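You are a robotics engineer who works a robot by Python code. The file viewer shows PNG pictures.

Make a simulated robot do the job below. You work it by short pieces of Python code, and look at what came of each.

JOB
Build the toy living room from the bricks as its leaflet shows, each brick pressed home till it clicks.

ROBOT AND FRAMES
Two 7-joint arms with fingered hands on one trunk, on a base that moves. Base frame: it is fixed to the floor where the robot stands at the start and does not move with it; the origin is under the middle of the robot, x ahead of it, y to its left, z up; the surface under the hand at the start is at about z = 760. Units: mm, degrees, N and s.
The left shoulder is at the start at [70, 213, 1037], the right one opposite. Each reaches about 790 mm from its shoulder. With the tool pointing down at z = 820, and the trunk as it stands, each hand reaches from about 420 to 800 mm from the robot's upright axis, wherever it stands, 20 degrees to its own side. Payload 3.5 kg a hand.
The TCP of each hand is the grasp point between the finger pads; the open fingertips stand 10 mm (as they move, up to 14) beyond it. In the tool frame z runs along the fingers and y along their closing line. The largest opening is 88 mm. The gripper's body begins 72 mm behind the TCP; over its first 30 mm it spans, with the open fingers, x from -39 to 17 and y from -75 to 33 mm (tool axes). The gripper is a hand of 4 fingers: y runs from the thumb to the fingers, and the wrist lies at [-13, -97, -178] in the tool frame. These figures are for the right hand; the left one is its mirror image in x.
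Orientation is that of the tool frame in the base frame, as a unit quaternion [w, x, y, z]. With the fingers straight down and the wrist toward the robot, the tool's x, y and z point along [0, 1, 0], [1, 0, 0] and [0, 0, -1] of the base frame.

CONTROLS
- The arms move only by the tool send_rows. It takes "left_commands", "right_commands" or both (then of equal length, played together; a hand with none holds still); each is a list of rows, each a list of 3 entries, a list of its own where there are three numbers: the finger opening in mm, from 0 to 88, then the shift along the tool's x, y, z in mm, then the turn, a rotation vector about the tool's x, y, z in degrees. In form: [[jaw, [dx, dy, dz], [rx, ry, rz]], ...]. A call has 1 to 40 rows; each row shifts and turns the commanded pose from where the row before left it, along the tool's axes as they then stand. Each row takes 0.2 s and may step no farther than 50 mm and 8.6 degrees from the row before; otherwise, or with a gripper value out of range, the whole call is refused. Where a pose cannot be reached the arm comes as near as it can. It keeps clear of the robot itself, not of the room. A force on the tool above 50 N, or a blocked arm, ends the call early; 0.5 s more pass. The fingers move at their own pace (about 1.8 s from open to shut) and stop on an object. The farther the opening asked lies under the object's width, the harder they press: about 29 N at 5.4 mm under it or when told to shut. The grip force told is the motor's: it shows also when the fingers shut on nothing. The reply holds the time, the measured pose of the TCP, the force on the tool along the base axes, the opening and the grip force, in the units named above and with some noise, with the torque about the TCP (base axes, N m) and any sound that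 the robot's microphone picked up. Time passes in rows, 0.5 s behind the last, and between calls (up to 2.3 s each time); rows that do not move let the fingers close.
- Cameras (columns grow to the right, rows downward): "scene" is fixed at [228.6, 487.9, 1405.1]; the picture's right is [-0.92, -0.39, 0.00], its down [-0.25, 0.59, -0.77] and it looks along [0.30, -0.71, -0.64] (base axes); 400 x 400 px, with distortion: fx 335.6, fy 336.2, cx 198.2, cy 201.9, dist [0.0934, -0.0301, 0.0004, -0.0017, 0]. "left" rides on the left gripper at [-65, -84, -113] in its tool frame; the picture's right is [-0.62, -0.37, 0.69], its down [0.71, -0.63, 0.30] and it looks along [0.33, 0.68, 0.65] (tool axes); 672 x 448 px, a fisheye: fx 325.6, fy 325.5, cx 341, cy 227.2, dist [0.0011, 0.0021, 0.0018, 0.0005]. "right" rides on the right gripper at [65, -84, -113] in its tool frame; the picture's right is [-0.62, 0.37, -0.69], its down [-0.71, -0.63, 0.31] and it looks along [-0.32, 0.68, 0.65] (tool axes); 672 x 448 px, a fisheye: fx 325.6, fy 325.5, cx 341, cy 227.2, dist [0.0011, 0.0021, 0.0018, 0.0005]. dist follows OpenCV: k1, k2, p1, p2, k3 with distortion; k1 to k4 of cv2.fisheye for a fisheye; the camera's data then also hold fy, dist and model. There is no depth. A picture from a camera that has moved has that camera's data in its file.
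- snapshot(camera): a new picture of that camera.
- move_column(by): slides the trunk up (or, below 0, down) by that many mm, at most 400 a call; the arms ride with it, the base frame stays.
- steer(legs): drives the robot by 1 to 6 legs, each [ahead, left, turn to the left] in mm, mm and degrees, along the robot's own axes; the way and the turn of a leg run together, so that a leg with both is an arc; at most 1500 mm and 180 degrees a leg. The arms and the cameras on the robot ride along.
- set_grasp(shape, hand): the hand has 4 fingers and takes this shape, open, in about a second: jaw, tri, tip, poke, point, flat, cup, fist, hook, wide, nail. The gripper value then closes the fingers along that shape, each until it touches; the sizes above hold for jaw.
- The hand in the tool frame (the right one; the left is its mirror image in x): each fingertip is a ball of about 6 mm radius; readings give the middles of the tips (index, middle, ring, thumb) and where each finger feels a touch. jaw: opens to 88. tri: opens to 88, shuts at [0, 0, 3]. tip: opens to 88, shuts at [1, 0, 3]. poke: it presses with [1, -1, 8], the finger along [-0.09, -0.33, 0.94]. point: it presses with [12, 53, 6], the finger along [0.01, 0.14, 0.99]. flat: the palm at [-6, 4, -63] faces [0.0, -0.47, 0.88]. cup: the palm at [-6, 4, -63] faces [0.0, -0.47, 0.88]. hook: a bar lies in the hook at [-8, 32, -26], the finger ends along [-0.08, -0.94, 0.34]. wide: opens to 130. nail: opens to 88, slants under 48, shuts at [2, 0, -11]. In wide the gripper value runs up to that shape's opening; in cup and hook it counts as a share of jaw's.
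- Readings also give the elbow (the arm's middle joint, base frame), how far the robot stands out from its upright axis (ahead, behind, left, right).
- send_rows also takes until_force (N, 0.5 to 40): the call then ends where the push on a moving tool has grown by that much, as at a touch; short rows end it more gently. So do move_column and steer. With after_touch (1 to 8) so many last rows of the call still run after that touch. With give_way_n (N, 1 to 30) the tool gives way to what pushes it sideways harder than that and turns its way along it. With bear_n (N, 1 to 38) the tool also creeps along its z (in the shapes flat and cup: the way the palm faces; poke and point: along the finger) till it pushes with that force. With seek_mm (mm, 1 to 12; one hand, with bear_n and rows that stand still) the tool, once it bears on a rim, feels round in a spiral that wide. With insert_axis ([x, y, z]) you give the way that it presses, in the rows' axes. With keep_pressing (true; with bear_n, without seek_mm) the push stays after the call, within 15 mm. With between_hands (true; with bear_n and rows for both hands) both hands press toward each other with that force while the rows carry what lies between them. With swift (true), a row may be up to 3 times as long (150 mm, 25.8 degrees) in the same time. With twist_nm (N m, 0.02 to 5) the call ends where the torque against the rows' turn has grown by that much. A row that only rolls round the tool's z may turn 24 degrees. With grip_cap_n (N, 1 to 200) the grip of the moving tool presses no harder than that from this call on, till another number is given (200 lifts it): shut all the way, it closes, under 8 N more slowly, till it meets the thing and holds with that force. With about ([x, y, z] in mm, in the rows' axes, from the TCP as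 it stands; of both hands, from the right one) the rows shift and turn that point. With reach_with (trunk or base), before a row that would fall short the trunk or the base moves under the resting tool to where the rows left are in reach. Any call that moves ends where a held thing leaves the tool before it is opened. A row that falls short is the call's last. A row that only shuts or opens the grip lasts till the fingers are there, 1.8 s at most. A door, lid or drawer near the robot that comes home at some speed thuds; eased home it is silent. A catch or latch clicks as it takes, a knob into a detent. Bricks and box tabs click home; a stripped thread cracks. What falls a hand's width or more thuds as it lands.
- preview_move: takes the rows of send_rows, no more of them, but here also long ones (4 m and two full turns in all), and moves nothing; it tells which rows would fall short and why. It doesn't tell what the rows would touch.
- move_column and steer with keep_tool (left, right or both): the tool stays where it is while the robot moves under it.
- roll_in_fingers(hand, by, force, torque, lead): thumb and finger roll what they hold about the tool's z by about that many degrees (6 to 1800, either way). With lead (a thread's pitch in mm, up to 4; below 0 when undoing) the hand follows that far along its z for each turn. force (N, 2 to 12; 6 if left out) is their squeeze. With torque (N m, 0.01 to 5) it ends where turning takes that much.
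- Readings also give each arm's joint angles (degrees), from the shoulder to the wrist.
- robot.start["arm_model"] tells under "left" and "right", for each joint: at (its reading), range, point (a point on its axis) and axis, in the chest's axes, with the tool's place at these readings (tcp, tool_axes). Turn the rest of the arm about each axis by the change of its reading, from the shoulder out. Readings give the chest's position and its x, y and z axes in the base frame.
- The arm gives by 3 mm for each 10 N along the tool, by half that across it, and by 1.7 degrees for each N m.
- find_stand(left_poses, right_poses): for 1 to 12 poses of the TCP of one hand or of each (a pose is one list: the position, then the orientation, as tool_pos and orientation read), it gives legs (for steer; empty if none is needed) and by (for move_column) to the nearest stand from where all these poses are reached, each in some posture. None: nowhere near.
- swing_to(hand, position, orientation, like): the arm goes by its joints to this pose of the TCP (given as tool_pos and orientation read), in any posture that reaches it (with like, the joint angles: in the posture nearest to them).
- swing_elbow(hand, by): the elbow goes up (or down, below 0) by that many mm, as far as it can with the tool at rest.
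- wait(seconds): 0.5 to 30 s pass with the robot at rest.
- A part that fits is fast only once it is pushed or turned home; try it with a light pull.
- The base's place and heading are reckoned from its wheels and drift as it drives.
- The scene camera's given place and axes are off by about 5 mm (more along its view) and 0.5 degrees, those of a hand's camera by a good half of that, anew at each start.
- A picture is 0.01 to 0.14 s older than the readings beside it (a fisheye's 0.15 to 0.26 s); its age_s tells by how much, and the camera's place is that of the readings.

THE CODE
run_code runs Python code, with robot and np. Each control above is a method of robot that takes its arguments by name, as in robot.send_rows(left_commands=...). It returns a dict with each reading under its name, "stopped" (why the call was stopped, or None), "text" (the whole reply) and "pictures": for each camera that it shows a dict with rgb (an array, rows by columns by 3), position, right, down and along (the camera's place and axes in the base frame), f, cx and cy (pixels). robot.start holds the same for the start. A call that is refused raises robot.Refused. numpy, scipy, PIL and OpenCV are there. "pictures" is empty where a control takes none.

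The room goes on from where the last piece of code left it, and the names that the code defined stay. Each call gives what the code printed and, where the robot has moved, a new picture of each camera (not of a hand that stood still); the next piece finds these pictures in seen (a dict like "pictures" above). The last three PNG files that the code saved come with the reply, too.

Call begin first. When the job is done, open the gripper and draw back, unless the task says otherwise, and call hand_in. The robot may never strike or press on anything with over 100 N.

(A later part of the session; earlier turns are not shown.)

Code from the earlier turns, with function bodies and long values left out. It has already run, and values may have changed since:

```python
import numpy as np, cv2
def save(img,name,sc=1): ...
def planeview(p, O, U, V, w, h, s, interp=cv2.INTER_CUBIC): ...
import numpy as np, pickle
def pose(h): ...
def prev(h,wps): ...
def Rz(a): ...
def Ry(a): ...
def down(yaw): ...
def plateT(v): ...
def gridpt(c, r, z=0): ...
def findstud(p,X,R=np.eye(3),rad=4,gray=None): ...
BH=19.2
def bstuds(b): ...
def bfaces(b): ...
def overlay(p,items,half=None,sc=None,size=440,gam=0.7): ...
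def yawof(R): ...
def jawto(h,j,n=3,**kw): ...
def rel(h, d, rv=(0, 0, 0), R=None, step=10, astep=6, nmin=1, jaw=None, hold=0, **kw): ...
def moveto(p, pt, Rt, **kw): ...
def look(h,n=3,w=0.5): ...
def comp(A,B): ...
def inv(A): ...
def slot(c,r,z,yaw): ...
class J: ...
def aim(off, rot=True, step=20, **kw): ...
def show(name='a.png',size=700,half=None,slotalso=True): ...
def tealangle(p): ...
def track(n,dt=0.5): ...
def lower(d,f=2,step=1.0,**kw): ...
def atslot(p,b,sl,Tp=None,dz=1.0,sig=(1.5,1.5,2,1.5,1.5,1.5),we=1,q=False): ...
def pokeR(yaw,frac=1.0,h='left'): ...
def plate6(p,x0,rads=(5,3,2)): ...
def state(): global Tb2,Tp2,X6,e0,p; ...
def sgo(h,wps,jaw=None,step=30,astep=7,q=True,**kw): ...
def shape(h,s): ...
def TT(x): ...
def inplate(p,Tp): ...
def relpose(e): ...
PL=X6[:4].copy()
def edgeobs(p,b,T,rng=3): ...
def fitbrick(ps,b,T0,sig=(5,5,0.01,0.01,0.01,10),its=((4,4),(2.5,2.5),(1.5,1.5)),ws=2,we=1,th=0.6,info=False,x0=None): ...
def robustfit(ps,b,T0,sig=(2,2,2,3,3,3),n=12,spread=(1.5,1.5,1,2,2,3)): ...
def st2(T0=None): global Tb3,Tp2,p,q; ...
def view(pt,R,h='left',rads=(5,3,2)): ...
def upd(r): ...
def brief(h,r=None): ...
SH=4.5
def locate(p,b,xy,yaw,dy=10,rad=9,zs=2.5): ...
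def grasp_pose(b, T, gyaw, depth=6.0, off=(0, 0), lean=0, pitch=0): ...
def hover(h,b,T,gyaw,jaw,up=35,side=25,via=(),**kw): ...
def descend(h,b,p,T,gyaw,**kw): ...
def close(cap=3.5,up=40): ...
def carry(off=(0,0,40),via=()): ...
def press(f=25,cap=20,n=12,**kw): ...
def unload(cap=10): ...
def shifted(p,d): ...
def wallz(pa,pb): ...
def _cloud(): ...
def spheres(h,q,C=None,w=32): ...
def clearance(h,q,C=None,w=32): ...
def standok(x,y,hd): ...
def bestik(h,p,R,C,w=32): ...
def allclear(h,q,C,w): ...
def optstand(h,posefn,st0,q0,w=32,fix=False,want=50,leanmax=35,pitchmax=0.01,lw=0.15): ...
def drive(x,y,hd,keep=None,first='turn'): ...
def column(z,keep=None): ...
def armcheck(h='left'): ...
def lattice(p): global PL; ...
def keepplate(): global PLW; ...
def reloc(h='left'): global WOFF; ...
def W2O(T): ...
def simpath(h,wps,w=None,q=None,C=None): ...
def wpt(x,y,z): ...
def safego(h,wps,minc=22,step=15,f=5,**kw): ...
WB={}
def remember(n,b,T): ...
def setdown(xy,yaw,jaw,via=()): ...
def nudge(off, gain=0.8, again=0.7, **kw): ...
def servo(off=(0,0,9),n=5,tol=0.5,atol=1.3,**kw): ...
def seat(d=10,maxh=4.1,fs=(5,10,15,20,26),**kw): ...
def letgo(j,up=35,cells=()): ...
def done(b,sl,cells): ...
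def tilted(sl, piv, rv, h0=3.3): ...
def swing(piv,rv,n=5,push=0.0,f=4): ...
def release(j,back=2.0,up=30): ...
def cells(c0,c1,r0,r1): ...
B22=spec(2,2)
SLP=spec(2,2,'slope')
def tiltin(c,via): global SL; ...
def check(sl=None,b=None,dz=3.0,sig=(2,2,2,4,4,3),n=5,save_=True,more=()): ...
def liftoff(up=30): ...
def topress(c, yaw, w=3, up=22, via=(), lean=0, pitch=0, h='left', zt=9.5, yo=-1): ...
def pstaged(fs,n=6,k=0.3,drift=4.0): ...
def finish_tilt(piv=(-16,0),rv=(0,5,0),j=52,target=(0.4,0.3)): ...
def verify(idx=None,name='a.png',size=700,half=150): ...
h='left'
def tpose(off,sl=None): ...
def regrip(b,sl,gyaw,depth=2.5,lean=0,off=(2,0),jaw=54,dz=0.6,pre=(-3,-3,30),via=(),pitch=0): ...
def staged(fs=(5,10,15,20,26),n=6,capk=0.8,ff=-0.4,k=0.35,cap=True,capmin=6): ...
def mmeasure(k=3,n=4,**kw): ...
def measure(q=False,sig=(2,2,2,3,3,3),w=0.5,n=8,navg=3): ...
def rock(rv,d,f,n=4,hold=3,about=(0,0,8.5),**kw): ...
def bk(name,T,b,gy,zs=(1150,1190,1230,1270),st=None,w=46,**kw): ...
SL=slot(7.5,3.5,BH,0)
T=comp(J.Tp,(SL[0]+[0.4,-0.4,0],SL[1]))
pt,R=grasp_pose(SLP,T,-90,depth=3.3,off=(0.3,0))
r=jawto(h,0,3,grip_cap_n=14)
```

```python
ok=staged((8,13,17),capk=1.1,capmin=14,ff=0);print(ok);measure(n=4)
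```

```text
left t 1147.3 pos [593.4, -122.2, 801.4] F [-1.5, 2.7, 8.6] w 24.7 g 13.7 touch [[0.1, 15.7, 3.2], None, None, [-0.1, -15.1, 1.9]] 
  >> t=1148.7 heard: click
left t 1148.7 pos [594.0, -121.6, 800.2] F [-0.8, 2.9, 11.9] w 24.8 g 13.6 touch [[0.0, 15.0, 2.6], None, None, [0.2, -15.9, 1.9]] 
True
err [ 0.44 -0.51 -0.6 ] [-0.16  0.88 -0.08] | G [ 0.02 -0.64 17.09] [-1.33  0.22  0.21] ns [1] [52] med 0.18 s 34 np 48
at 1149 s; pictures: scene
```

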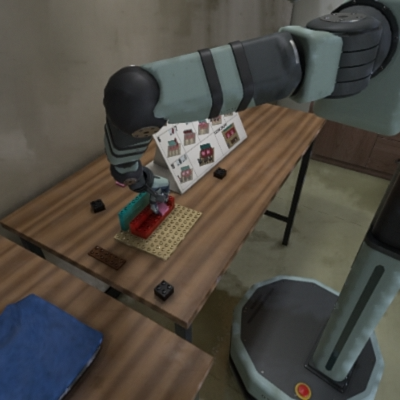

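```python
unload(8);r=jawto(h,32,2);brief(h,r);r=rel(h,[0,0.5,10],step=2,until_force=3);brief(h,r);r=rel(h,[-5,5,40],step=8,until_force=3)
done(SLP,SL,[])
sgo(h,[(np.array([610,-80,890.]),down(-20))]);verify([12],'v.png',size=500)
column(1190,'left')
b=SLP;T=W2O(WB['pinkfar'][1]);pt,R=grasp_pose(b,T,90,depth=3.5,lean=-30,off=(1.5,0.7));print(pt)
via=[(np.array([760,-120,890.]),down(-9)@Ry(-15)),(np.array([775,-170,850.]),R)]
wp=via+[(pt+[0,20,40],R),(pt+[0,0,22],R),(pt,R)];simpath(h,wp,w=46);print(prev(h,wp))
```

```text
left t 1151.0 pos [593.1, -121.3, 801.2] F [0.2, -1.1, 1.4] w 27.2 g 8.5 touch [[-0.7, 16.2, 2.9], None, None, [-1.1, -15.4, 2.2]] 
left t 1152.0 pos [592.7, -120.3, 801.6] F [0.0, -0.2, 0.0] w 30.4 g 0.2 touch None 
left t 1153.7 pos [592.0, -120.4, 812.5] F [0.1, 0.1, -0.2] w 31.1 g 0.0 touch None 
plate 42 [578.52 -87.65 770.05  -4.3 ]
chest [126.7, -269.2, 1193.0] None
[ 781.32 -216.75  776.8 ]
0 [97.0, 59.0, 62.0, 91.0, 30.0, 9.0, -50.0] e 0 leaf cam 105 wall palm 161 low palm 166
1 [84.0, 53.0, 65.0, 79.0, 13.0, -2.0, -45.0] e 0 leaf cam 78 wall palm 139 low palm 117
2 [78.0, 47.0, 65.0, 72.0, 10.0, -1.0, -45.0] e 0 leaf cam 49 wall palm 129 low palm 84
3 [76.0, 43.0, 66.0, 69.0, 8.0, -0.0, -44.0] e 0 leaf cam 30 wall palm 127 low palm 66
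4 [73.0, 40.0, 65.0, 65.0, 6.0, -1.0, -44.0] e 0 leaf cam 33 wall palm 127 low palm 44
every row is in reach
left fingertips at the last pose, as now bent (base frame): [[802.0, -222.0, 772.0], [782.0, -190.0, 807.0], [781.0, -175.0, 806.0], [758.0, -213.0, 774.0]]
at 1160 s; pictures: scene, right, left, v.png
```

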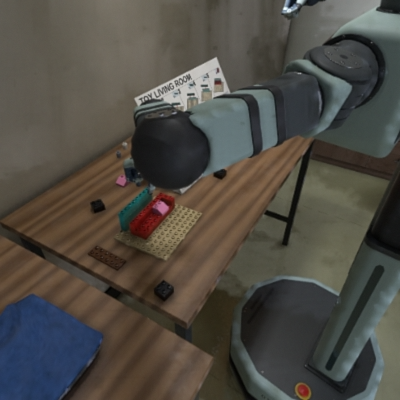

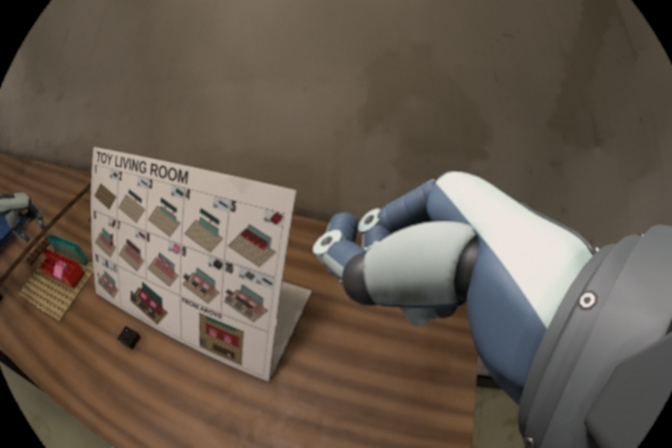

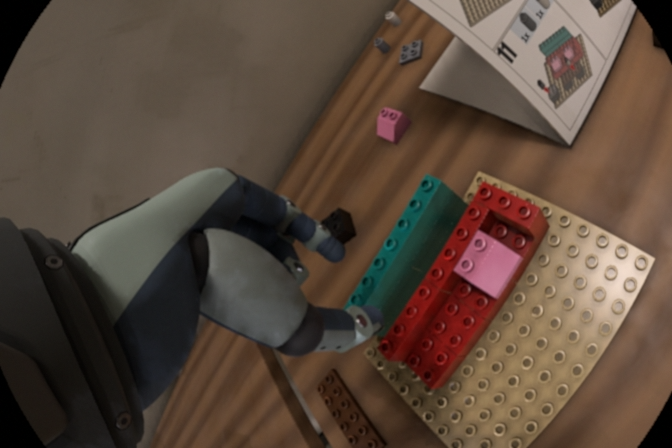

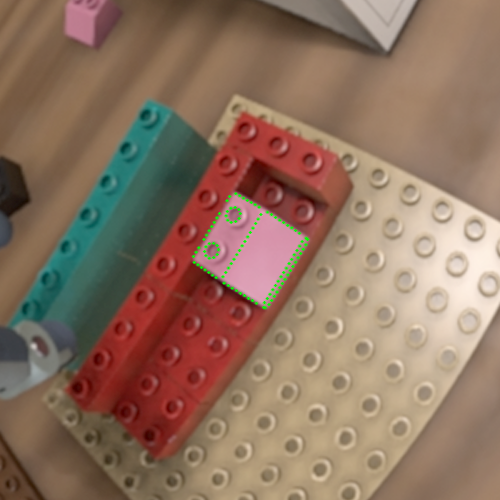

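```python
sgo(h,via,jaw=46,step=25);sgo(h,[(pt+[0,20,40],R)],step=10,until_force=3);armcheck()
p=look(h,w=1);T=locate(p,b,T[0][:2],yawof(T[1]),10,9)
save(np.hstack([overlay(p,[(b,T)],size=448),p['rgb']]),'a.png')
```

```text
left [80.6, 46.9, 62.0, 73.7, 8.2, -1.1, -42.9] leaf cam 49 wall palm 131 low palm 82
found [ 776.34 -214.04  759.25] yaw -98.33 tilt [0. 0.] c 0.87 [2] [67] med 0.09 s 46
at 1166 s; pictures: scene, left, a.png
```

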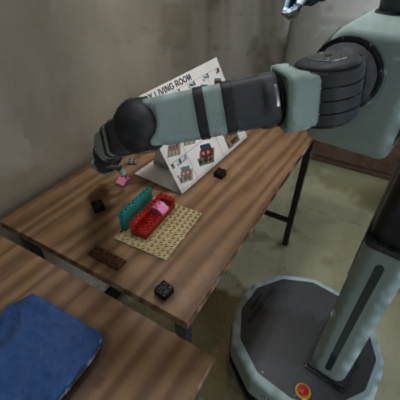

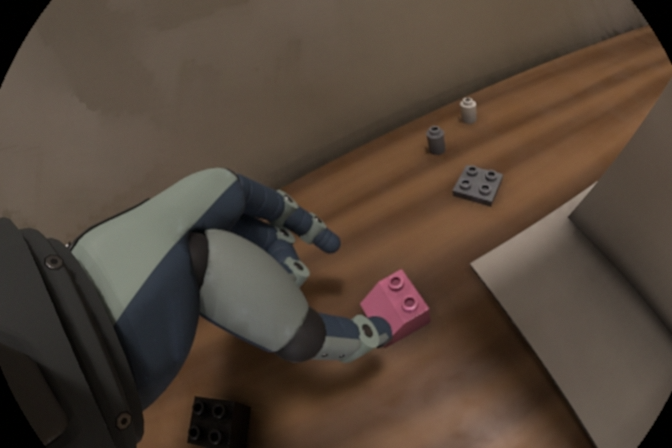

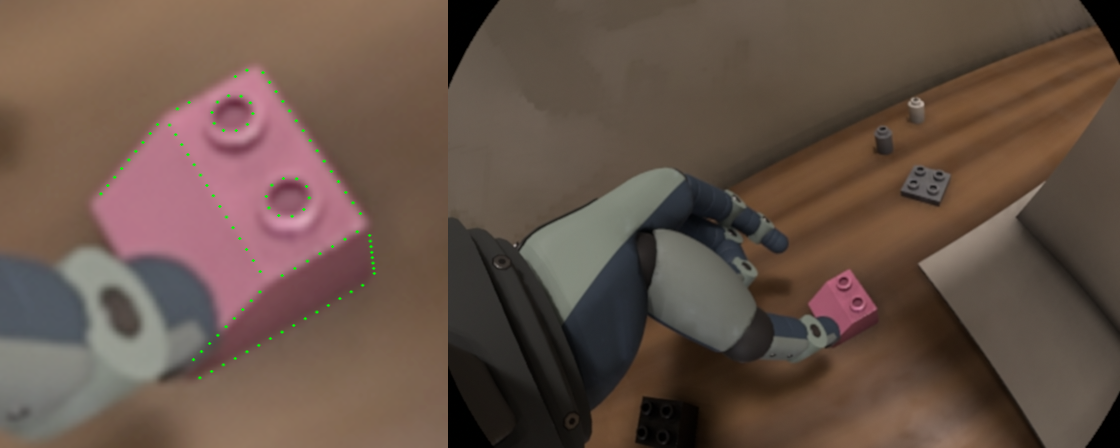

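```python
descend(h,b,p,T,90,depth=3.5,off=(1.8,0.5),lean=-30);armcheck()
close(4,16)
r=rel(h,[0,45,50],step=12,until_force=3);armcheck()
SL=slot(3.5,3.5,BH,0);J.sl=SL
pt,Rt=tpose((-8,0,35));print(pt)
via=[(np.array([760,-100,890.]),pose(h)[1]),(np.array([640,-50,900.]),down(30)@Ry(-30)),(np.array([590,-50,880.]),Rt)]
wp=via+[(pt,Rt),tpose((0,0,0))]
simpath(h,wp);print(prev(h,wp))
```

```text
above [ 776.38 -213.11  758.85] yaw -98.09 tilt [0. 0.] [2] s 34
down [ 777.49 -213.9   759.49] yaw -98.15 tilt [ 0. -0.] [2] s 43 G [ 9.7  -2.27 15.64]
left [74.3, 41.7, 63.6, 67.9, 5.3, 0.8, -42.9] leaf cam 30 wall palm 133 low palm 46
left t 1171.7 pos [779.7, -214.9, 778.0] F [-0.2, -0.3, 0.4] w 26.5 g 4.1 touch [[-0.3, 15.5, 2.7], None, None, [-0.6, -16.8, 3.8]] 
left t 1173.8 pos [778.7, -215.1, 792.3] F [0.0, 0.0, -0.2] w 26.5 g 4.1 touch [[-0.1, 15.0, 3.1], None, None, [-0.3, -17.0, 2.9]] 
held G [10.14 -0.79 15.56] [30.76 -0.92 -0.42] [2] s 39
left [85.0, 52.9, 61.7, 79.5, 11.4, -0.7, -43.6] leaf cam 76 wall palm 140 low palm 112
[589.88 -55.04 838.3 ]
0 [93.0, 66.0, 61.0, 86.0, 18.0, -6.0, -48.0] e 0 leaf cam 102 wall palm 148 low palm 127
1 [95.0, 89.0, 61.0, 129.0, 28.0, 45.0, -20.0] e 0 leaf cam 159 wall palm 194 low palm 159
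2 [109.0, 17.0, 28.0, 130.0, 81.0, 25.0, 133.0] e 0 leaf cam 151 wall cam 361 low palm 146
3 [101.0, 14.0, 27.0, 123.0, 79.0, 28.0, 133.0] e 0 leaf cam 131 wall cam 360 low palm 104
4 [96.0, 13.0, 26.0, 115.0, 76.0, 30.0, 130.0] e 0 leaf cam 114 wall cam 352 low palm 69
every row is in reach
left fingertips at the last pose, as now bent (base frame): [[602.0, -37.0, 799.0], [570.0, -56.0, 839.0], [555.0, -57.0, 837.0], [599.0, -77.0, 800.0]]
at 1177 s; pictures: scene, left, a.png
```

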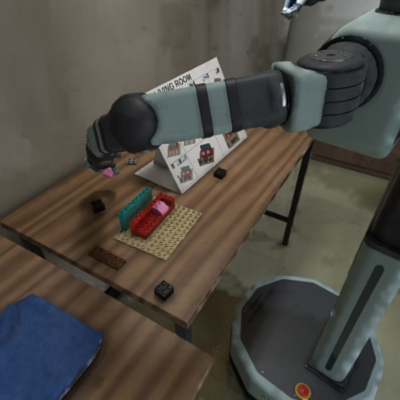

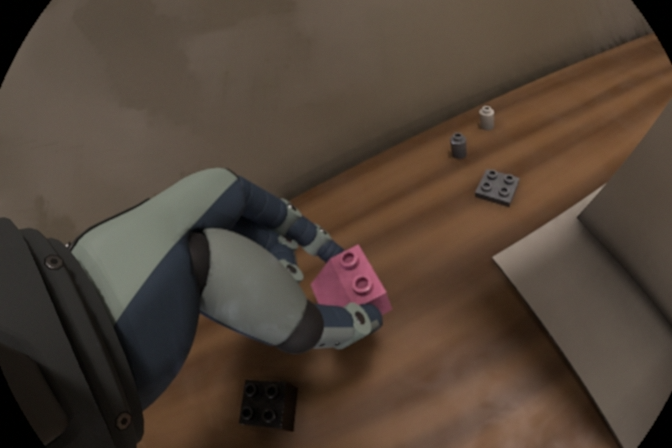

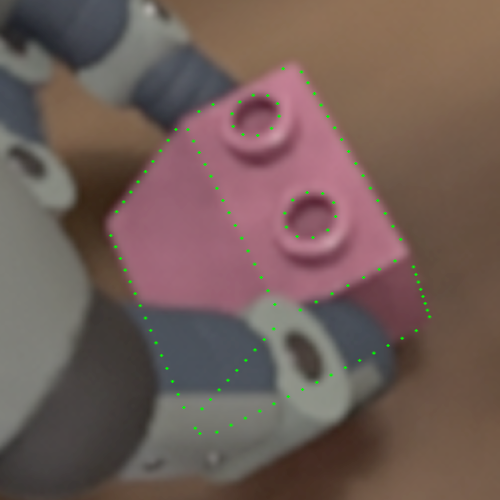

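```python
carry((-8,0,35),via=via);measure();armcheck()
aim((-4,0,23),step=8,until_force=3);measure(n=5);show(size=600,half=130)
```

```text
err [-8.42  0.84 35.44] [-0.55  0.41  0.39] | G [11.   -0.93 15.78] [30.88  0.04  0.16] ns [2] [44] med 0.18 s 37 np 20
left [104.6, 5.7, 18.6, 124.0, 69.6, 25.2, 136.1] leaf cam 133 wall cam 362 low palm 106
err [-4.15 -0.07 22.  ] [-0.33 -0.16 -0.38] | G [11.16 -0.7  16.04] [30.96  0.11 -0.04] ns [2] [40] med 0.24 s 34 np 22
at 1185 s; pictures: scene, left, a.png
```

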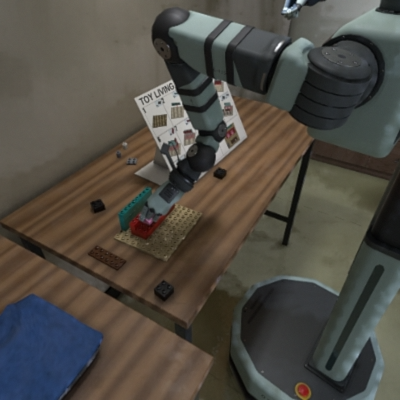

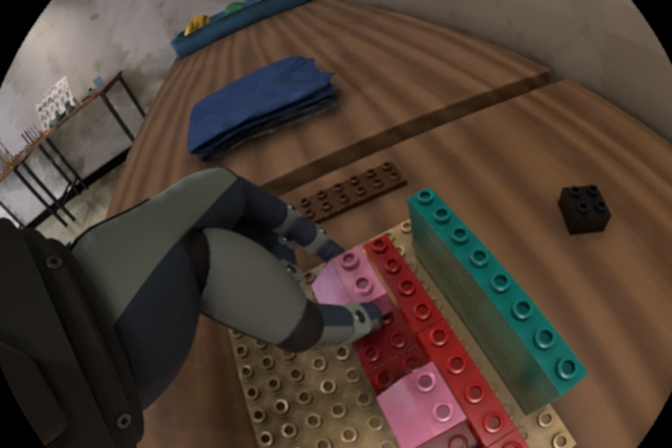

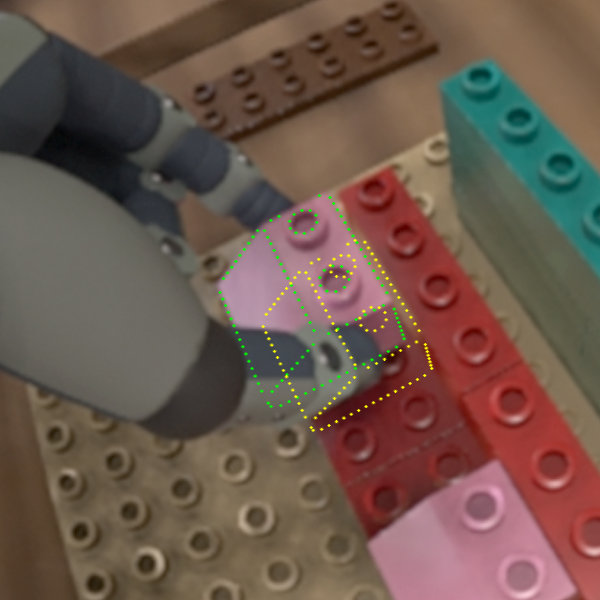

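```python
r=nudge((-1.8,0.3,10),1,0.5);brief(h,r);mmeasure(2)
r=nudge((-0.1,0.5,6.5),1,0.6);brief(h,r);mmeasure(2);show(size=600,half=110)
q=inplate(J.p,J.Tp);g=q['rgb'].astype(np.float32).max(2)
for c in range(2,8):
    X=gridpt(c,2,2*BH);f=findstud(q,X,np.eye(3),3,g);print(c,None if f is None else (np.round(f[2]-X,2),round(f[1],2)))
```

```text
left t 1186.0 pos [599.3, -56.2, 814.2] F [0.4, 0.4, 0.7] w 24.7 g 3.9 touch [[1.0, 15.6, 3.7], None, None, [1.0, -15.6, 3.2]] 
err [-1.66  0.26  9.65] [-0.2  -0.09  0.28] | G [11.23 -0.59 16.18] [30.95  0.05  0.09] ns [2] [38] med 0.14 s 39 np 20
err [-1.57  0.38  9.5 ] [-0.13 -0.17  0.3 ] | G [11.25 -0.48 16.34] [30.86 -0.02  0.08] ns [2] [44] med 0.12 s 39 np 20
MEAN [-1.61  0.32  9.57 -0.16 -0.13  0.29]
left t 1187.7 pos [599.9, -57.1, 810.9] F [0.1, -0.3, 0.0] w 24.7 g 3.8 touch [[1.3, 15.2, 3.9], None, None, [1.4, -16.4, 2.7]] 
err [-0.06  0.53  5.98] [ 0.07  0.26 -0.02] | G [11.42 -0.34 16.45] [31.14  0.13 -0.  ] ns [2] [40] med 0.10 s 36 np 20
err [-0.05  0.45  6.11] [ 0.11 -0.05  0.2 ] | G [11.22 -0.54 16.31] [30.83  0.04  0.19] ns [2] [44] med 0.17 s 37 np 20
MEAN [-0.06  0.49  6.04  0.09  0.1   0.09]
2 (array([0.12, 0.56, 0.  ]), 0.91)
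3 (array([0.23, 0.52, 0.  ]), 0.87)
4 (array([0.27, 0.3 , 0.  ]), 0.9)
5 (array([0.27, 0.34, 0.  ]), 0.88)
6 (array([0.2 , 0.17, 0.  ]), 0.9)
7 (array([0.17, 0.17, 0.  ]), 0.9)
at 1189 s; pictures: scene, left, a.png
```

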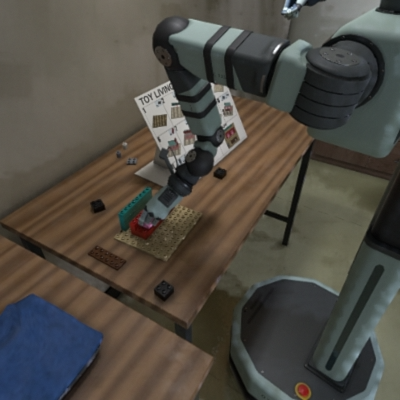

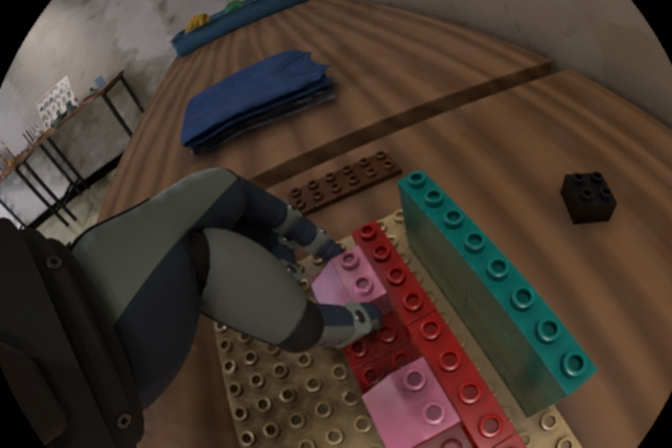

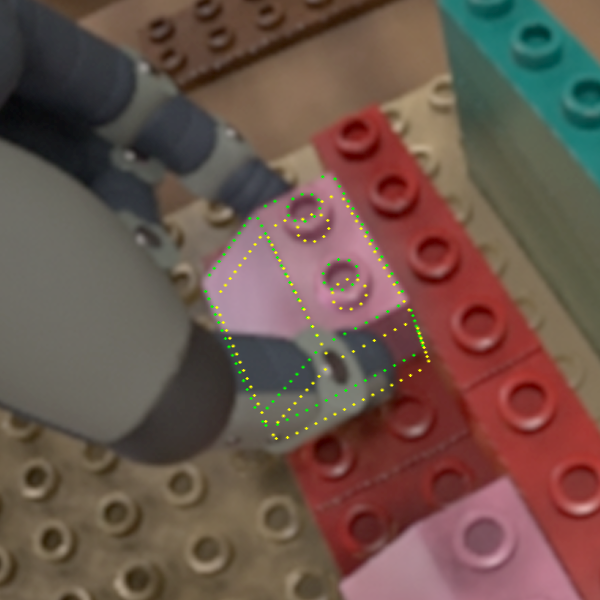

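```python
ok=seat(d=7,fs=(5,9,13),capk=1.1,capmin=10,ff=0);show(size=600,half=110)
```

```text
left t 1190.6 pos [598.6, -58.3, 807.1] F [-0.7, 0.7, 1.8] w 24.2 g 4.3 touch [[1.3, 15.4, 3.3], None, None, [-0.1, -15.5, 3.1]] STOP stopped in row 7 (left hand): the force 
err [-0.36  0.7   2.46] [-0.27  1.4   0.09] | G [11.04 -0.41 15.89] [32.22  0.4   0.23] ns [2] [40] med 0.17 s 38 np 19
left t 1192.6 pos [598.9, -56.9, 804.5] F [-0.5, 0.6, 6.0] w 24.1 g 10.3 touch [[-0.4, 15.3, 3.9], None, None, [0.0, -15.7, 2.7]] 
left t 1194.2 pos [600.2, -57.0, 803.9] F [-0.4, 0.2, 9.2] w 24.2 g 10.5 touch [[0.0, 16.8, 3.8], None, None, [-0.7, -16.2, 2.5]] 
  >> t=1195.5 heard: click
left t 1195.5 pos [599.3, -58.1, 801.3] F [0.6, -0.4, 11.5] w 24.1 g 13.9 touch [[-0.6, 14.6, 3.1], None, None, [0.3, -15.8, 2.3]] 
CLICK
err [-0.32  1.28 -1.31] [-0.09  1.28  0.24] | G [10.29  0.14 14.48] [32.47  0.4   0.45] ns [2] [43] med 0.11 s 37 np 16
at 1196 s; pictures: scene, left, a.png
```

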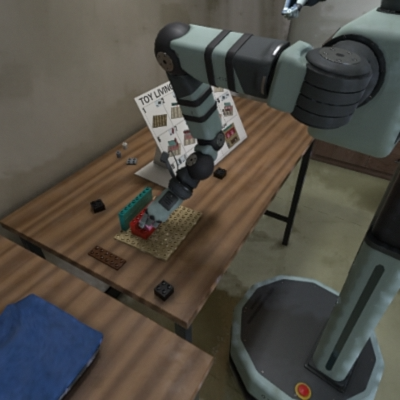

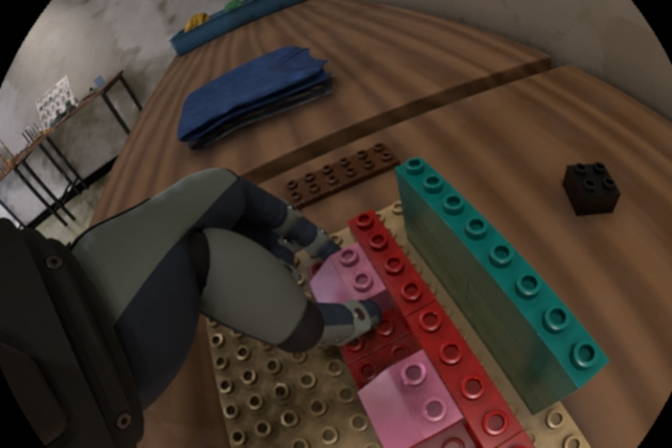

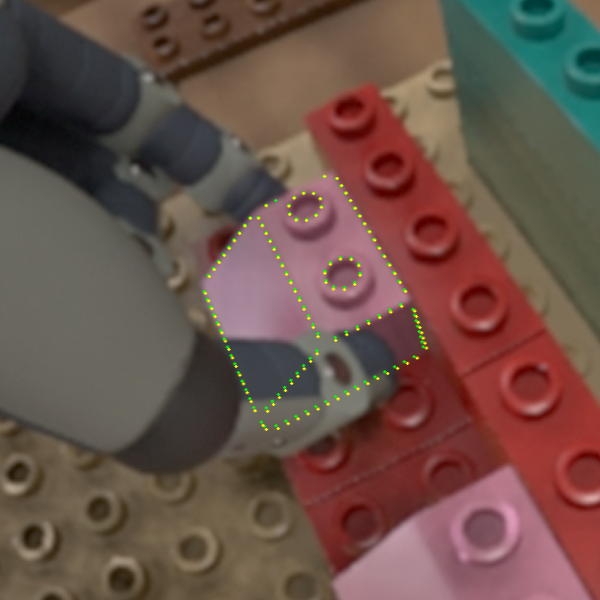

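```python
unload(8);r=jawto(h,36,2);brief(h,r);r=rel(h,[0,0,10],step=2,until_force=3);brief(h,r);r=rel(h,[-5,0,55],step=8,until_force=3)
done(SLP,SL,[]);del WB['pinkfar']
sgo(h,[(np.array([640,-50,895.]),down(30)@Ry(-20)),(np.array([620,-50,885.]),down(-20))]);verify([12,13],'v.png',size=500)
b,T=WB['blackfar'];T=W2O(T)
bk('bf',T,b,0,depth=3,zs=(1190,1240))
for c in (0.5,4.5,8.5):
    Ts=comp(plateT(PL),slot(c,7.5,0,0))
    for gy in (0,-90): bk('slot%g'%c,Ts,b,gy,depth=3,zs=(1190,1240))
Tk=W2O((np.array([472,101,759.]),Rz(0)));Tk2=W2O((np.array([515,-372,759.]),Rz(0)))
for gy in (0,-45,-90): bk('k1',Tk,b,gy,depth=3,zs=(1240,));bk('k2',Tk2,b,gy,depth=3,zs=(1240,))
```

```text
left t 1197.8 pos [599.0, -56.8, 802.4] F [0.4, -0.1, 1.7] w 24.9 g 7.9 touch [[-1.1, 15.0, 3.6], None, None, [0.5, -15.8, 1.8]] 
left t 1199.5 pos [599.1, -57.0, 801.9] F [-0.3, -0.6, -0.8] w 36.1 g 0.0 touch None 
left t 1200.9 pos [599.8, -57.2, 811.1] F [-0.3, 0.4, 0.4] w 36.2 g 0.1 touch None 
plate 50 [579.66 -89.06 770.57  -4.29]
bf 0 {'depth': 3} 1190 [96.0, 35.0, 12.0, 69.0, -14.0, -4.0, -51.0] leaf cam 133 wall palm 147 low palm 59
bf 0 {'depth': 3} 1240 [85.0, 32.0, 16.0, 57.0, -16.0, -5.0, -50.0] leaf cam 133 wall palm 147 low palm 59
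slot0.5 0 {'depth': 3} 1190 [73.0, 91.0, 53.0, 127.0, -1.0, 43.0, -82.0] leaf fing 224 wall palm 397 low palm 66
slot0.5 0 {'depth': 3} 1240 [97.0, 56.0, -3.0, 117.0, -33.0, 46.0, -65.0] leaf fing 224 wall palm 397 low palm 66
slot0.5 -90 {'depth': 3} 1190 [115.0, 51.0, -15.0, 99.0, -26.0, -29.0, -122.0] leaf fing 197 wall wrist 400 low palm 66
slot0.5 -90 {'depth': 3} 1240 [99.0, 50.0, -7.0, 90.0, -31.0, -27.0, -120.0] leaf fing 197 wall wrist 400 low palm 66
slot4.5 0 {'depth': 3} 1190 [70.0, 79.0, 56.0, 130.0, 1.0, 56.0, -74.0] leaf fing 161 wall palm 393 low palm 66
slot4.5 0 {'depth': 3} 1240 [94.0, 37.0, -1.0, 121.0, -27.0, 58.0, -46.0] leaf fing 161 wall palm 393 low palm 66
slot4.5 -90 {'depth': 3} 1190 [113.0, 46.0, -8.0, 107.0, -23.0, -20.0, -119.0] leaf fing 140 wall wrist 397 low palm 66
slot4.5 -90 {'depth': 3} 1240 [99.0, 44.0, -3.0, 98.0, -28.0, -18.0, -118.0] leaf fing 140 wall wrist 397 low palm 66
slot8.5 0 {'depth': 3} 1190 [73.0, 63.0, 59.0, 131.0, 27.0, 67.0, -44.0] leaf fing 101 wall palm 390 low palm 66
slot8.5 0 {'depth': 3} 1240 [87.0, 42.0, 26.0, 122.0, 3.0, 65.0, -36.0] leaf fing 101 wall palm 390 low palm 66
slot8.5 -90 {'depth': 3} 1190 [110.0, 40.0, -0.0, 111.0, -21.0, -11.0, -114.0] leaf fing 86 wall wrist 394 low palm 66
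slot8.5 -90 {'depth': 3} 1240 [98.0, 37.0, 2.0, 102.0, -27.0, -10.0, -113.0] leaf fing 86 wall wrist 394 low palm 66
k1 0 {'depth': 3} 1240 [64.0, 94.0, 36.0, 114.0, -29.0, 27.0, -91.0] leaf cam 331 wall palm 475 low palm 59
k2 0 {'depth': 3} 1240 [83.0, -17.0, 42.0, 89.0, 67.0, 36.0, 40.0] leaf fing 11 wall palm 372 low palm 59
k1 -45 {'depth': 3} 1240 [73.0, 98.0, 39.0, 101.0, -9.0, -12.0, -122.0] leaf fing 312 wall palm 472 low palm 59
k2 -45 {'depth': 3} 1240 [80.0, 12.0, 46.0, 102.0, 17.0, 46.0, -49.0] leaf fing 15 wall palm 370 low palm 59
k1 -90 {'depth': 3} 1240 [99.0, 64.0, -16.0, 86.0, -36.0, -34.0, -128.0] leaf fing 311 wall wrist 483 low palm 59
k2 -90 {'depth': 3} 1240 [82.0, 18.0, 45.0, 93.0, 5.0, 8.0, -97.0] leaf fing 28 wall wrist 380 low palm 59
at 1208 s; pictures: scene, left, v.png
```

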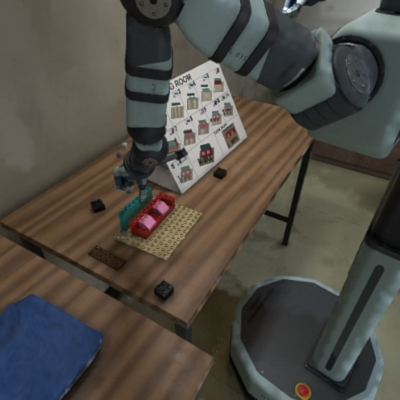

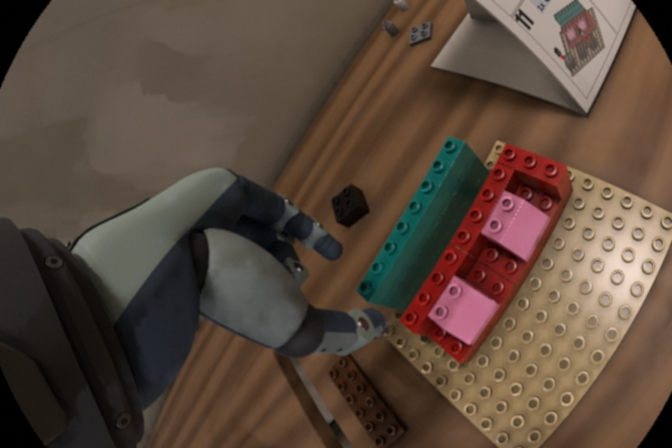

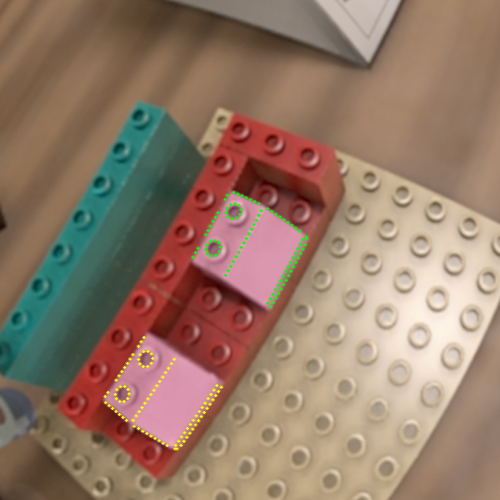

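```python
armcheck();column(1240,'left')
pt,R=grasp_pose(b,T,0,depth=3);via=[(np.array([740,-50,885.]),R)]
simpath(h,via+[(pt+R[:,0]*20+[0,0,45],R),(pt,R)],w=46)
p=hover(h,b,T,0,46,up=45,side=20,via=via,depth=3);armcheck()
T=locate(p,b,T[0][:2],yawof(T[1]),10,9)
save(np.hstack([overlay(p,[(b,T)],size=448),p['rgb']]),'a.png')
```

```text
left [139.7, 40.7, -16.8, 125.7, -11.6, 23.5, -51.8] leaf fing 181 wall palm 311 low palm 167
chest [127.6, -270.6, 1241.1] None
0 [114.0, 38.0, -2.0, 87.0, -18.0, -1.0, -54.0] e 0 leaf fing 177 wall palm 279 low palm 166
1 [94.0, 33.0, 8.0, 63.0, -19.0, -6.0, -47.0] e 0 leaf cam 153 wall palm 138 low palm 104
2 [85.0, 30.0, 11.0, 58.0, -20.0, -3.0, -46.0] e 0 leaf cam 133 wall palm 147 low palm 59
left [94.5, 32.6, 7.3, 63.4, -18.8, -6.3, -46.4] leaf cam 153 wall palm 139 low palm 107
found [776.41 -83.67 757.87] yaw -33.45 tilt [-0. -0.] c 0.64 [4] [85] med 0.09 s 63
at 1212 s; pictures: scene, right, left, a.png
```

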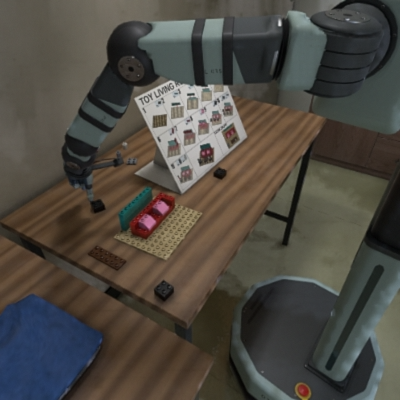

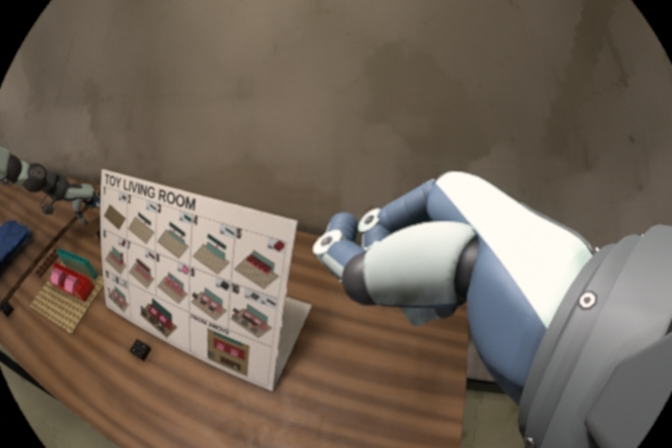

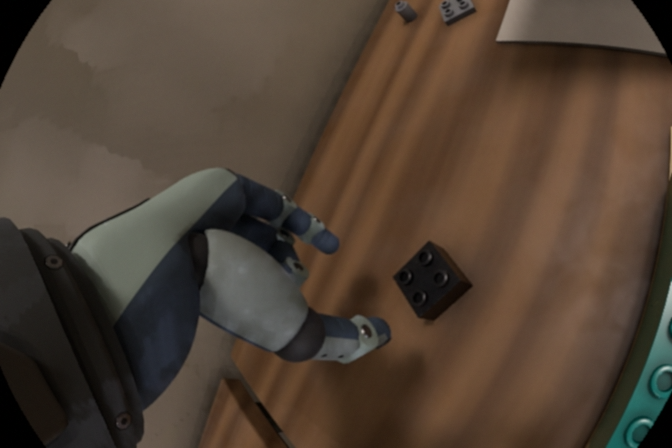

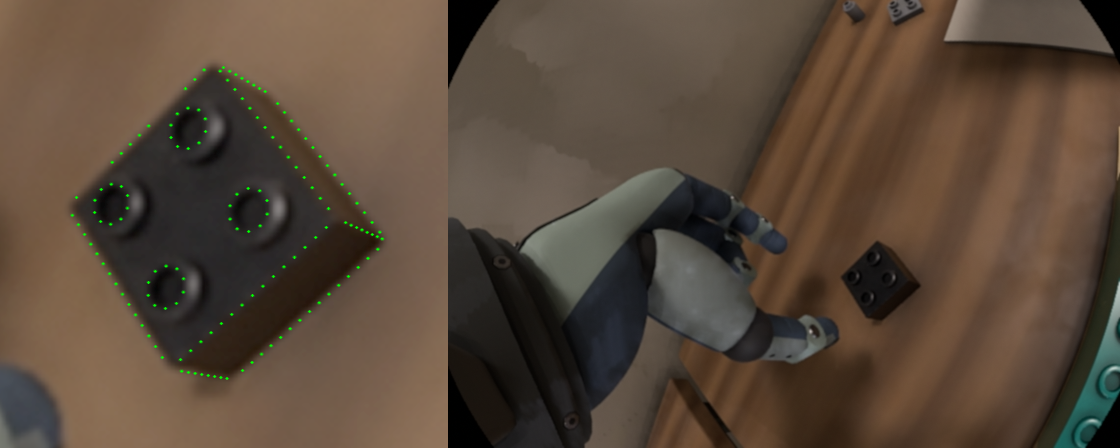

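```python
descend(h,b,p,T,0,depth=3.2,off=(0.5,0))
close(4,45)
SL=slot(8.5,7.5,0,-90);J.sl=SL;J.occ=[]
pt,Rt=tpose((0,0,35))
via=[(np.array([750,-70,890.]),down(-40)),(np.array([550,-120,880.]),down(-85))]
wp=via+[(pt,Rt),tpose((0,0,0))]
simpath(h,wp);print(prev(h,wp))
```

```text
above [776.81 -83.4  757.39] yaw -33.39 tilt [-0. -0.] [3] s 44
down [776.88 -82.64 758.01] yaw -33.38 tilt [ 0. -0.] [4] s 44 G [-0.17 -0.2  19.24]
left t 1218.2 pos [777.3, -82.5, 776.9] F [0.0, 0.6, 0.6] w 30.0 g 4.3 touch [[0.3, 15.8, 2.8], None, None, [0.3, -15.8, 2.1]] 
left t 1220.8 pos [776.9, -80.3, 821.9] F [0.3, -0.1, 0.6] w 30.0 g 4.2 touch [[0.8, 15.5, 2.7], None, None, [0.7, -15.5, 1.3]] 
held G [-0.17  1.13 19.33] [ 0.61 -0.68  0.39] [3] s 39
0 [112.0, 35.0, -2.0, 83.0, -21.0, -6.0, -54.0] e 0 leaf cam 158 wall palm 163 low palm 138
1 [119.0, 31.0, -15.0, 115.0, -36.0, -8.0, -101.0] e 0 leaf fing 116 wall palm 301 low palm 165
2 [105.0, 28.0, -10.0, 107.0, -37.0, -8.0, -107.0] e 0 leaf fing 100 wall wrist 391 low palm 101
3 [97.0, 28.0, -6.0, 101.0, -37.0, -8.0, -107.0] e 0 leaf fing 87 wall wrist 391 low palm 66
every row is in reach
left fingertips at the last pose, as now bent (base frame): [[527.0, -156.0, 783.0], [536.0, -134.0, 832.0], [550.0, -133.0, 838.0], [530.0, -116.0, 784.0]]
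at 1221 s; pictures: scene, left, a.png
```

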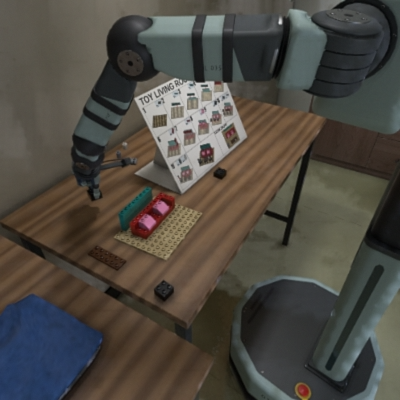

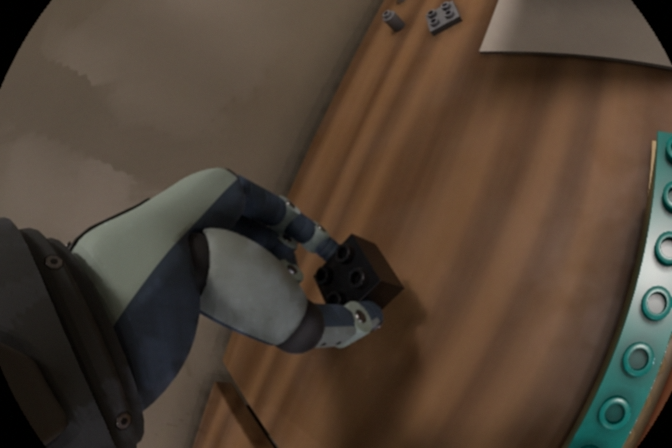

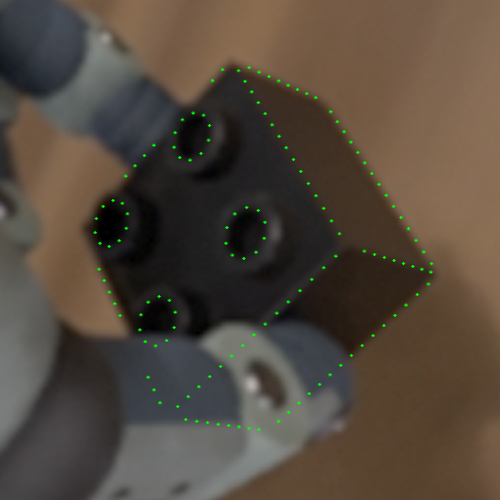

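```python
carry((0,0,35),via=via);measure();armcheck()
aim((0,0,16),step=8,until_force=3);measure(n=4)
print(servo((0.5,-0.5,7.0),n=3));show(size=600,half=130);brief(h)
```

```text
err [ 1.71 -6.15 36.15] [ 0.29 -0.62 -1.54] | G [ 0.73  1.36 19.68] [ 0.96 -0.38 -1.54] ns [3] [53] med 0.11 s 37 np 27
left [105.1, 28.1, -8.8, 107.5, -35.9, -7.9, -107.5] leaf fing 100 wall wrist 392 low palm 102
err [-1.33 -0.06 16.53] [0.57 1.01 2.68] | G [-0.24  1.26 19.68] [ 0.01 -0.11  1.12] ns [2] [51] med 0.08 s 35 np 21
err [ 1.24 -0.32  6.46] [-0.63 -0.39 -2.12] | G [ 0.36  1.32 19.54] [ 0.25 -0.72 -0.83] ns [1] [52] med 0.09 s 32 np 17
err [ 1.02 -0.46  7.1 ] [-0.7  -0.45 -0.33] | G [ 0.43  1.35 19.64] [ 0.29 -0.77 -0.69] ns [1] [52] med 0.11 s 31 np 16
err [ 0.77 -0.38  6.53] [ 0.81 -0.29  0.32] | G [ 0.13  1.26 19.43] [ 0.44  0.01 -0.03] ns [3] [50] med 0.09 s 35 np 17
True
left t 1230.7 pos [529.8, -129.7, 792.3] F [0.1, 0.3, -0.6] w 30.1 g 3.7 touch [[0.0, 16.2, 2.9], None, None, [0.0, -15.6, 1.8]]
at 1231 s; pictures: scene, left, a.png
```

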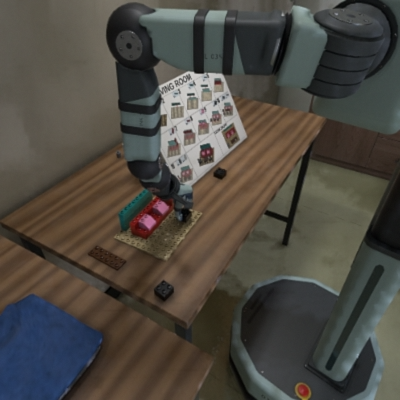

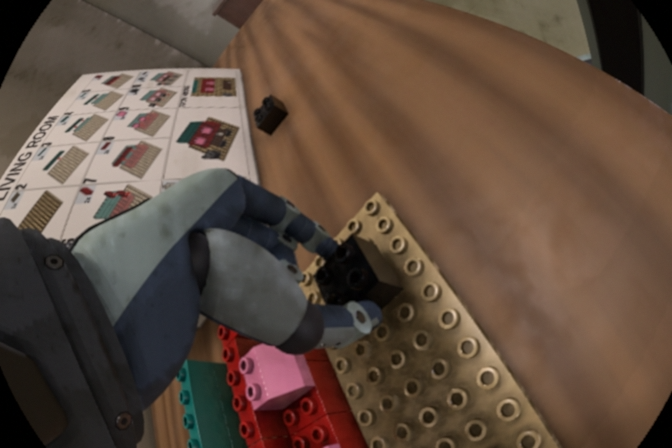

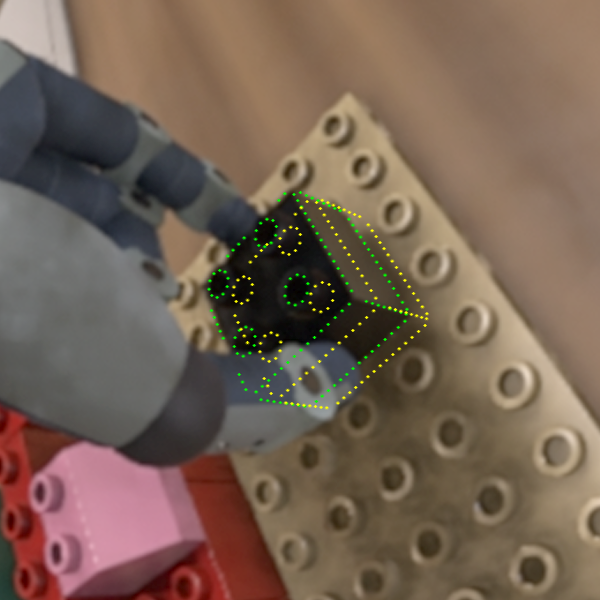

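```python
src=open('lib8.py').read();i=src.index('def findplate');j=src.index('def slot');exec(src[i:j].replace('len(o)<15','len(o)<11').replace('platestuds(p,v,rad,cells','platestuds(p,v,rad,0.62,cells'))
ok=seat(d=7,fs=(5,9,13,17),capk=1.1,capmin=9,ff=0);show(size=600,half=110)
```

```text
left t 1232.8 pos [528.2, -130.1, 787.9] F [-0.9, 0.0, 1.7] w 30.2 g 4.3 touch [[0.6, 16.0, 3.4], None, None, [0.2, -15.8, 1.9]] STOP stopped in row 8 (left hand): the force 
err [-0.08  0.01  2.68] [-0.67 -0.04 -0.16] | G [ 0.05  1.14 19.03] [ 0.41 -1.44 -0.54] ns [1] [51] med 0.06 s 32 np 16
left t 1234.7 pos [528.3, -130.5, 787.5] F [-0.4, 0.4, 3.5] w 27.9 g 8.8 touch [[0.4, 16.1, 2.9], None, None, [0.4, -16.2, 1.0]] 
left t 1236.1 pos [526.9, -131.1, 785.3] F [-1.1, 0.3, 8.7] w 28.1 g 10.0 touch [[-0.3, 14.6, 3.4], None, None, [-0.1, -15.8, 1.2]] 
left t 1237.7 pos [529.4, -130.6, 785.4] F [0.0, 0.7, 11.8] w 28.1 g 14.1 touch [[-0.6, 14.9, 2.0], None, None, [-0.4, -15.5, 2.4]] 
left t 1239.2 pos [530.4, -129.6, 784.6] F [1.3, 2.0, 18.8] w 26.7 g 18.4 touch [[-1.8, 15.2, 2.7], None, None, [-0.9, -15.8, 2.3]] 
no click
err [-0.07 -0.3   2.5 ] [-1.3  -0.65 -0.76] | G [-1.23  0.83 16.57] [ 0.67 -1.83 -1.2 ] ns [2] [52] med 0.09 s 36 np 17
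at 1240 s; pictures: scene, left, a.png
```

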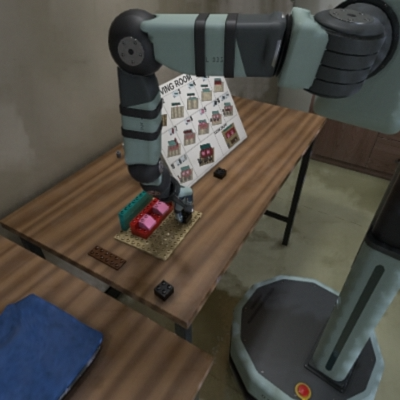

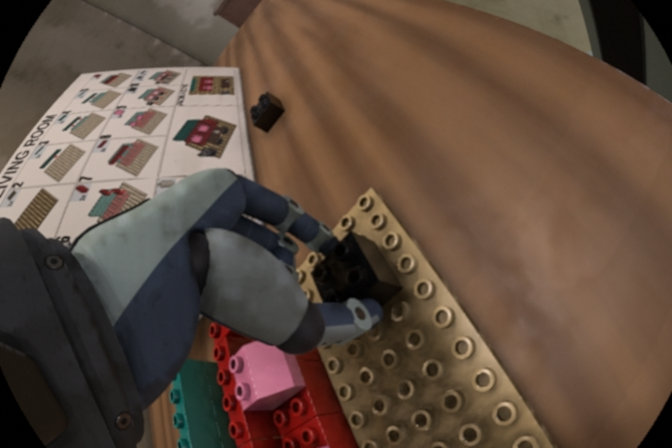

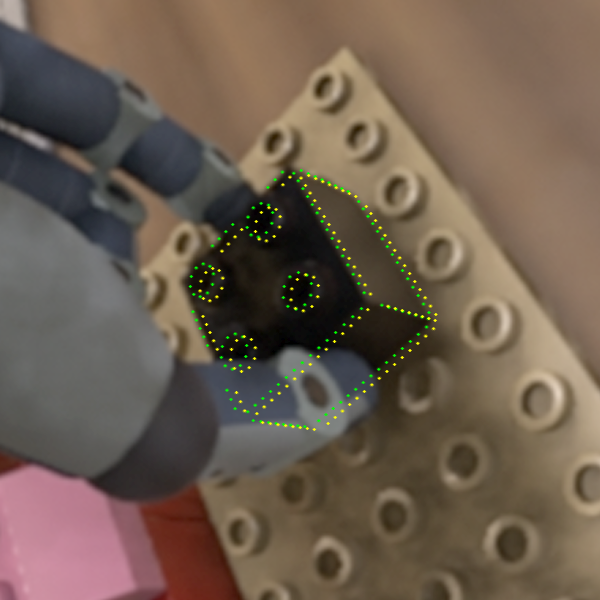

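```python
unload(5);measure(n=4);r=rel(h,[0,0,3.5],step=1);brief(h,r);mmeasure(2)
r=nudge((1.2,-1.1,5.0),1,0.7);mmeasure(2)
r=lower(6,2);mmeasure(2);show(size=600,half=110)
```

```text
left t 1241.7 pos [527.6, -128.7, 787.2] F [-0.3, -0.6, 2.7] w 26.9 g 4.9 touch [[-1.0, 16.0, 2.9], None, None, [0.6, -15.7, 3.3]] 
err [-0.33  1.04  2.8 ] [-0.92  0.08 -0.74] | G [-0.24  0.81 17.94] [ 0.34 -1.69 -1.11] ns [2] [51] med 0.11 s 37 np 17
left t 1243.4 pos [528.1, -129.2, 790.0] F [0.0, -0.1, -0.1] w 26.7 g 4.4 touch [[-0.2, 15.3, 3.3], None, None, [-0.3, -15.7, 3.2]] 
err [-0.67  1.25  5.21] [ 0.11 -0.32 -0.73] | G [-0.21  0.64 18.67] [ 0.78 -0.72 -1.07] ns [2] [49] med 0.09 s 30 np 17
err [-0.63  1.31  5.21] [ 0.26 -0.35 -0.72] | G [-0.18  0.66 18.73] [ 0.77 -0.62 -1.1 ] ns [2] [51] med 0.09 s 31 np 18
MEAN [-0.65  1.28  5.21  0.19 -0.34 -0.72]
err [ 0.87 -0.73  4.4 ] [-0.11  0.09 -0.28] | G [-0.14  0.77 18.86] [ 0.78 -0.79 -1.17] ns [2] [51] med 0.09 s 33 np 18
err [ 0.93 -0.78  4.41] [-0.04 -0.04 -0.31] | G [-0.1   0.78 18.89] [ 0.88 -0.7  -1.18] ns [2] [51] med 0.06 s 33 np 19
MEAN [ 0.9  -0.76  4.4  -0.08  0.03 -0.3 ]
left t 1247.4 pos [530.0, -131.5, 786.5] F [0.1, 0.8, 2.2] w 26.3 g 4.6 touch [[0.9, 15.7, 2.9], None, None, [-0.7, -16.7, 3.2]] STOP stopped in row 5 (left hand): the force 
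err [ 1.28 -0.6   2.65] [-0.87 -0.28 -0.35] | G [ 0.04  0.86 18.66] [ 0.99 -1.54 -1.3 ] ns [2] [50] med 0.09 s 36 np 20
err [ 1.2  -0.7   2.51] [-0.91 -0.03 -0.41] | G [ 0.03  0.86 18.67] [ 0.95 -1.5  -1.29] ns [2] [51] med 0.09 s 37 np 20
MEAN [ 1.24 -0.65  2.58 -0.89 -0.15 -0.38]
at 1248 s; pictures: scene, a.png
```

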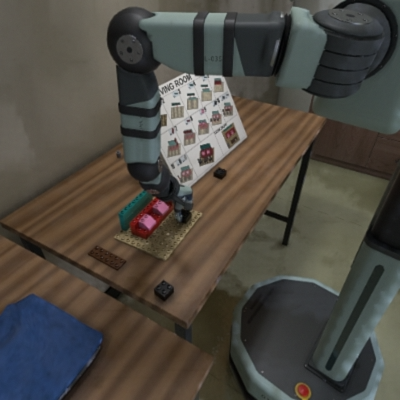

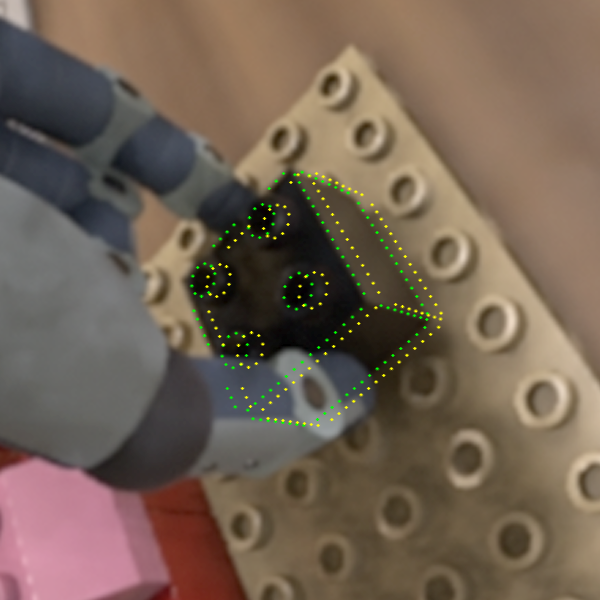

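```python
def rect(p,Tp,sl,z,half=34,s=9,b=None,gam=0.55):
    b=b or J.b;q=inplate(p,Tp);c=sl[0]
    im=planeview(q,[c[0]+half,c[1]+half,c[2]+z],[0,-1,0],[-1,0,0],2*half,2*half,s);im=(255*(im/255.)**gam).astype(np.uint8).copy()
    V=bfaces(b)[0];V=V[V[:,2]==0]@sl[1].T
    px=lambda v:(int((half-v[1])*s),int((half-v[0])*s))
    for v in V: cv2.drawMarker(im,px(v),(0,255,0),0,25,1)
    return im,px
im,px=rect(J.p,J.Tp,SL,4.5)
for c in range(6,12):
    for r_ in range(6,10): cv2.drawMarker(im,px(gridpt(c,r_)-SL[0]),(255,255,0),0,9,1)
im2,px=rect(J.p,J.Tp,SL,4.5+BH+SH)
for s_ in bstuds(B22): cv2.drawMarker(im2,px(s_),(255,255,0),0,9,1)
save(np.hstack([im,im2]),'a.png')
```

```text
at 1248 s; pictures: a.png
```

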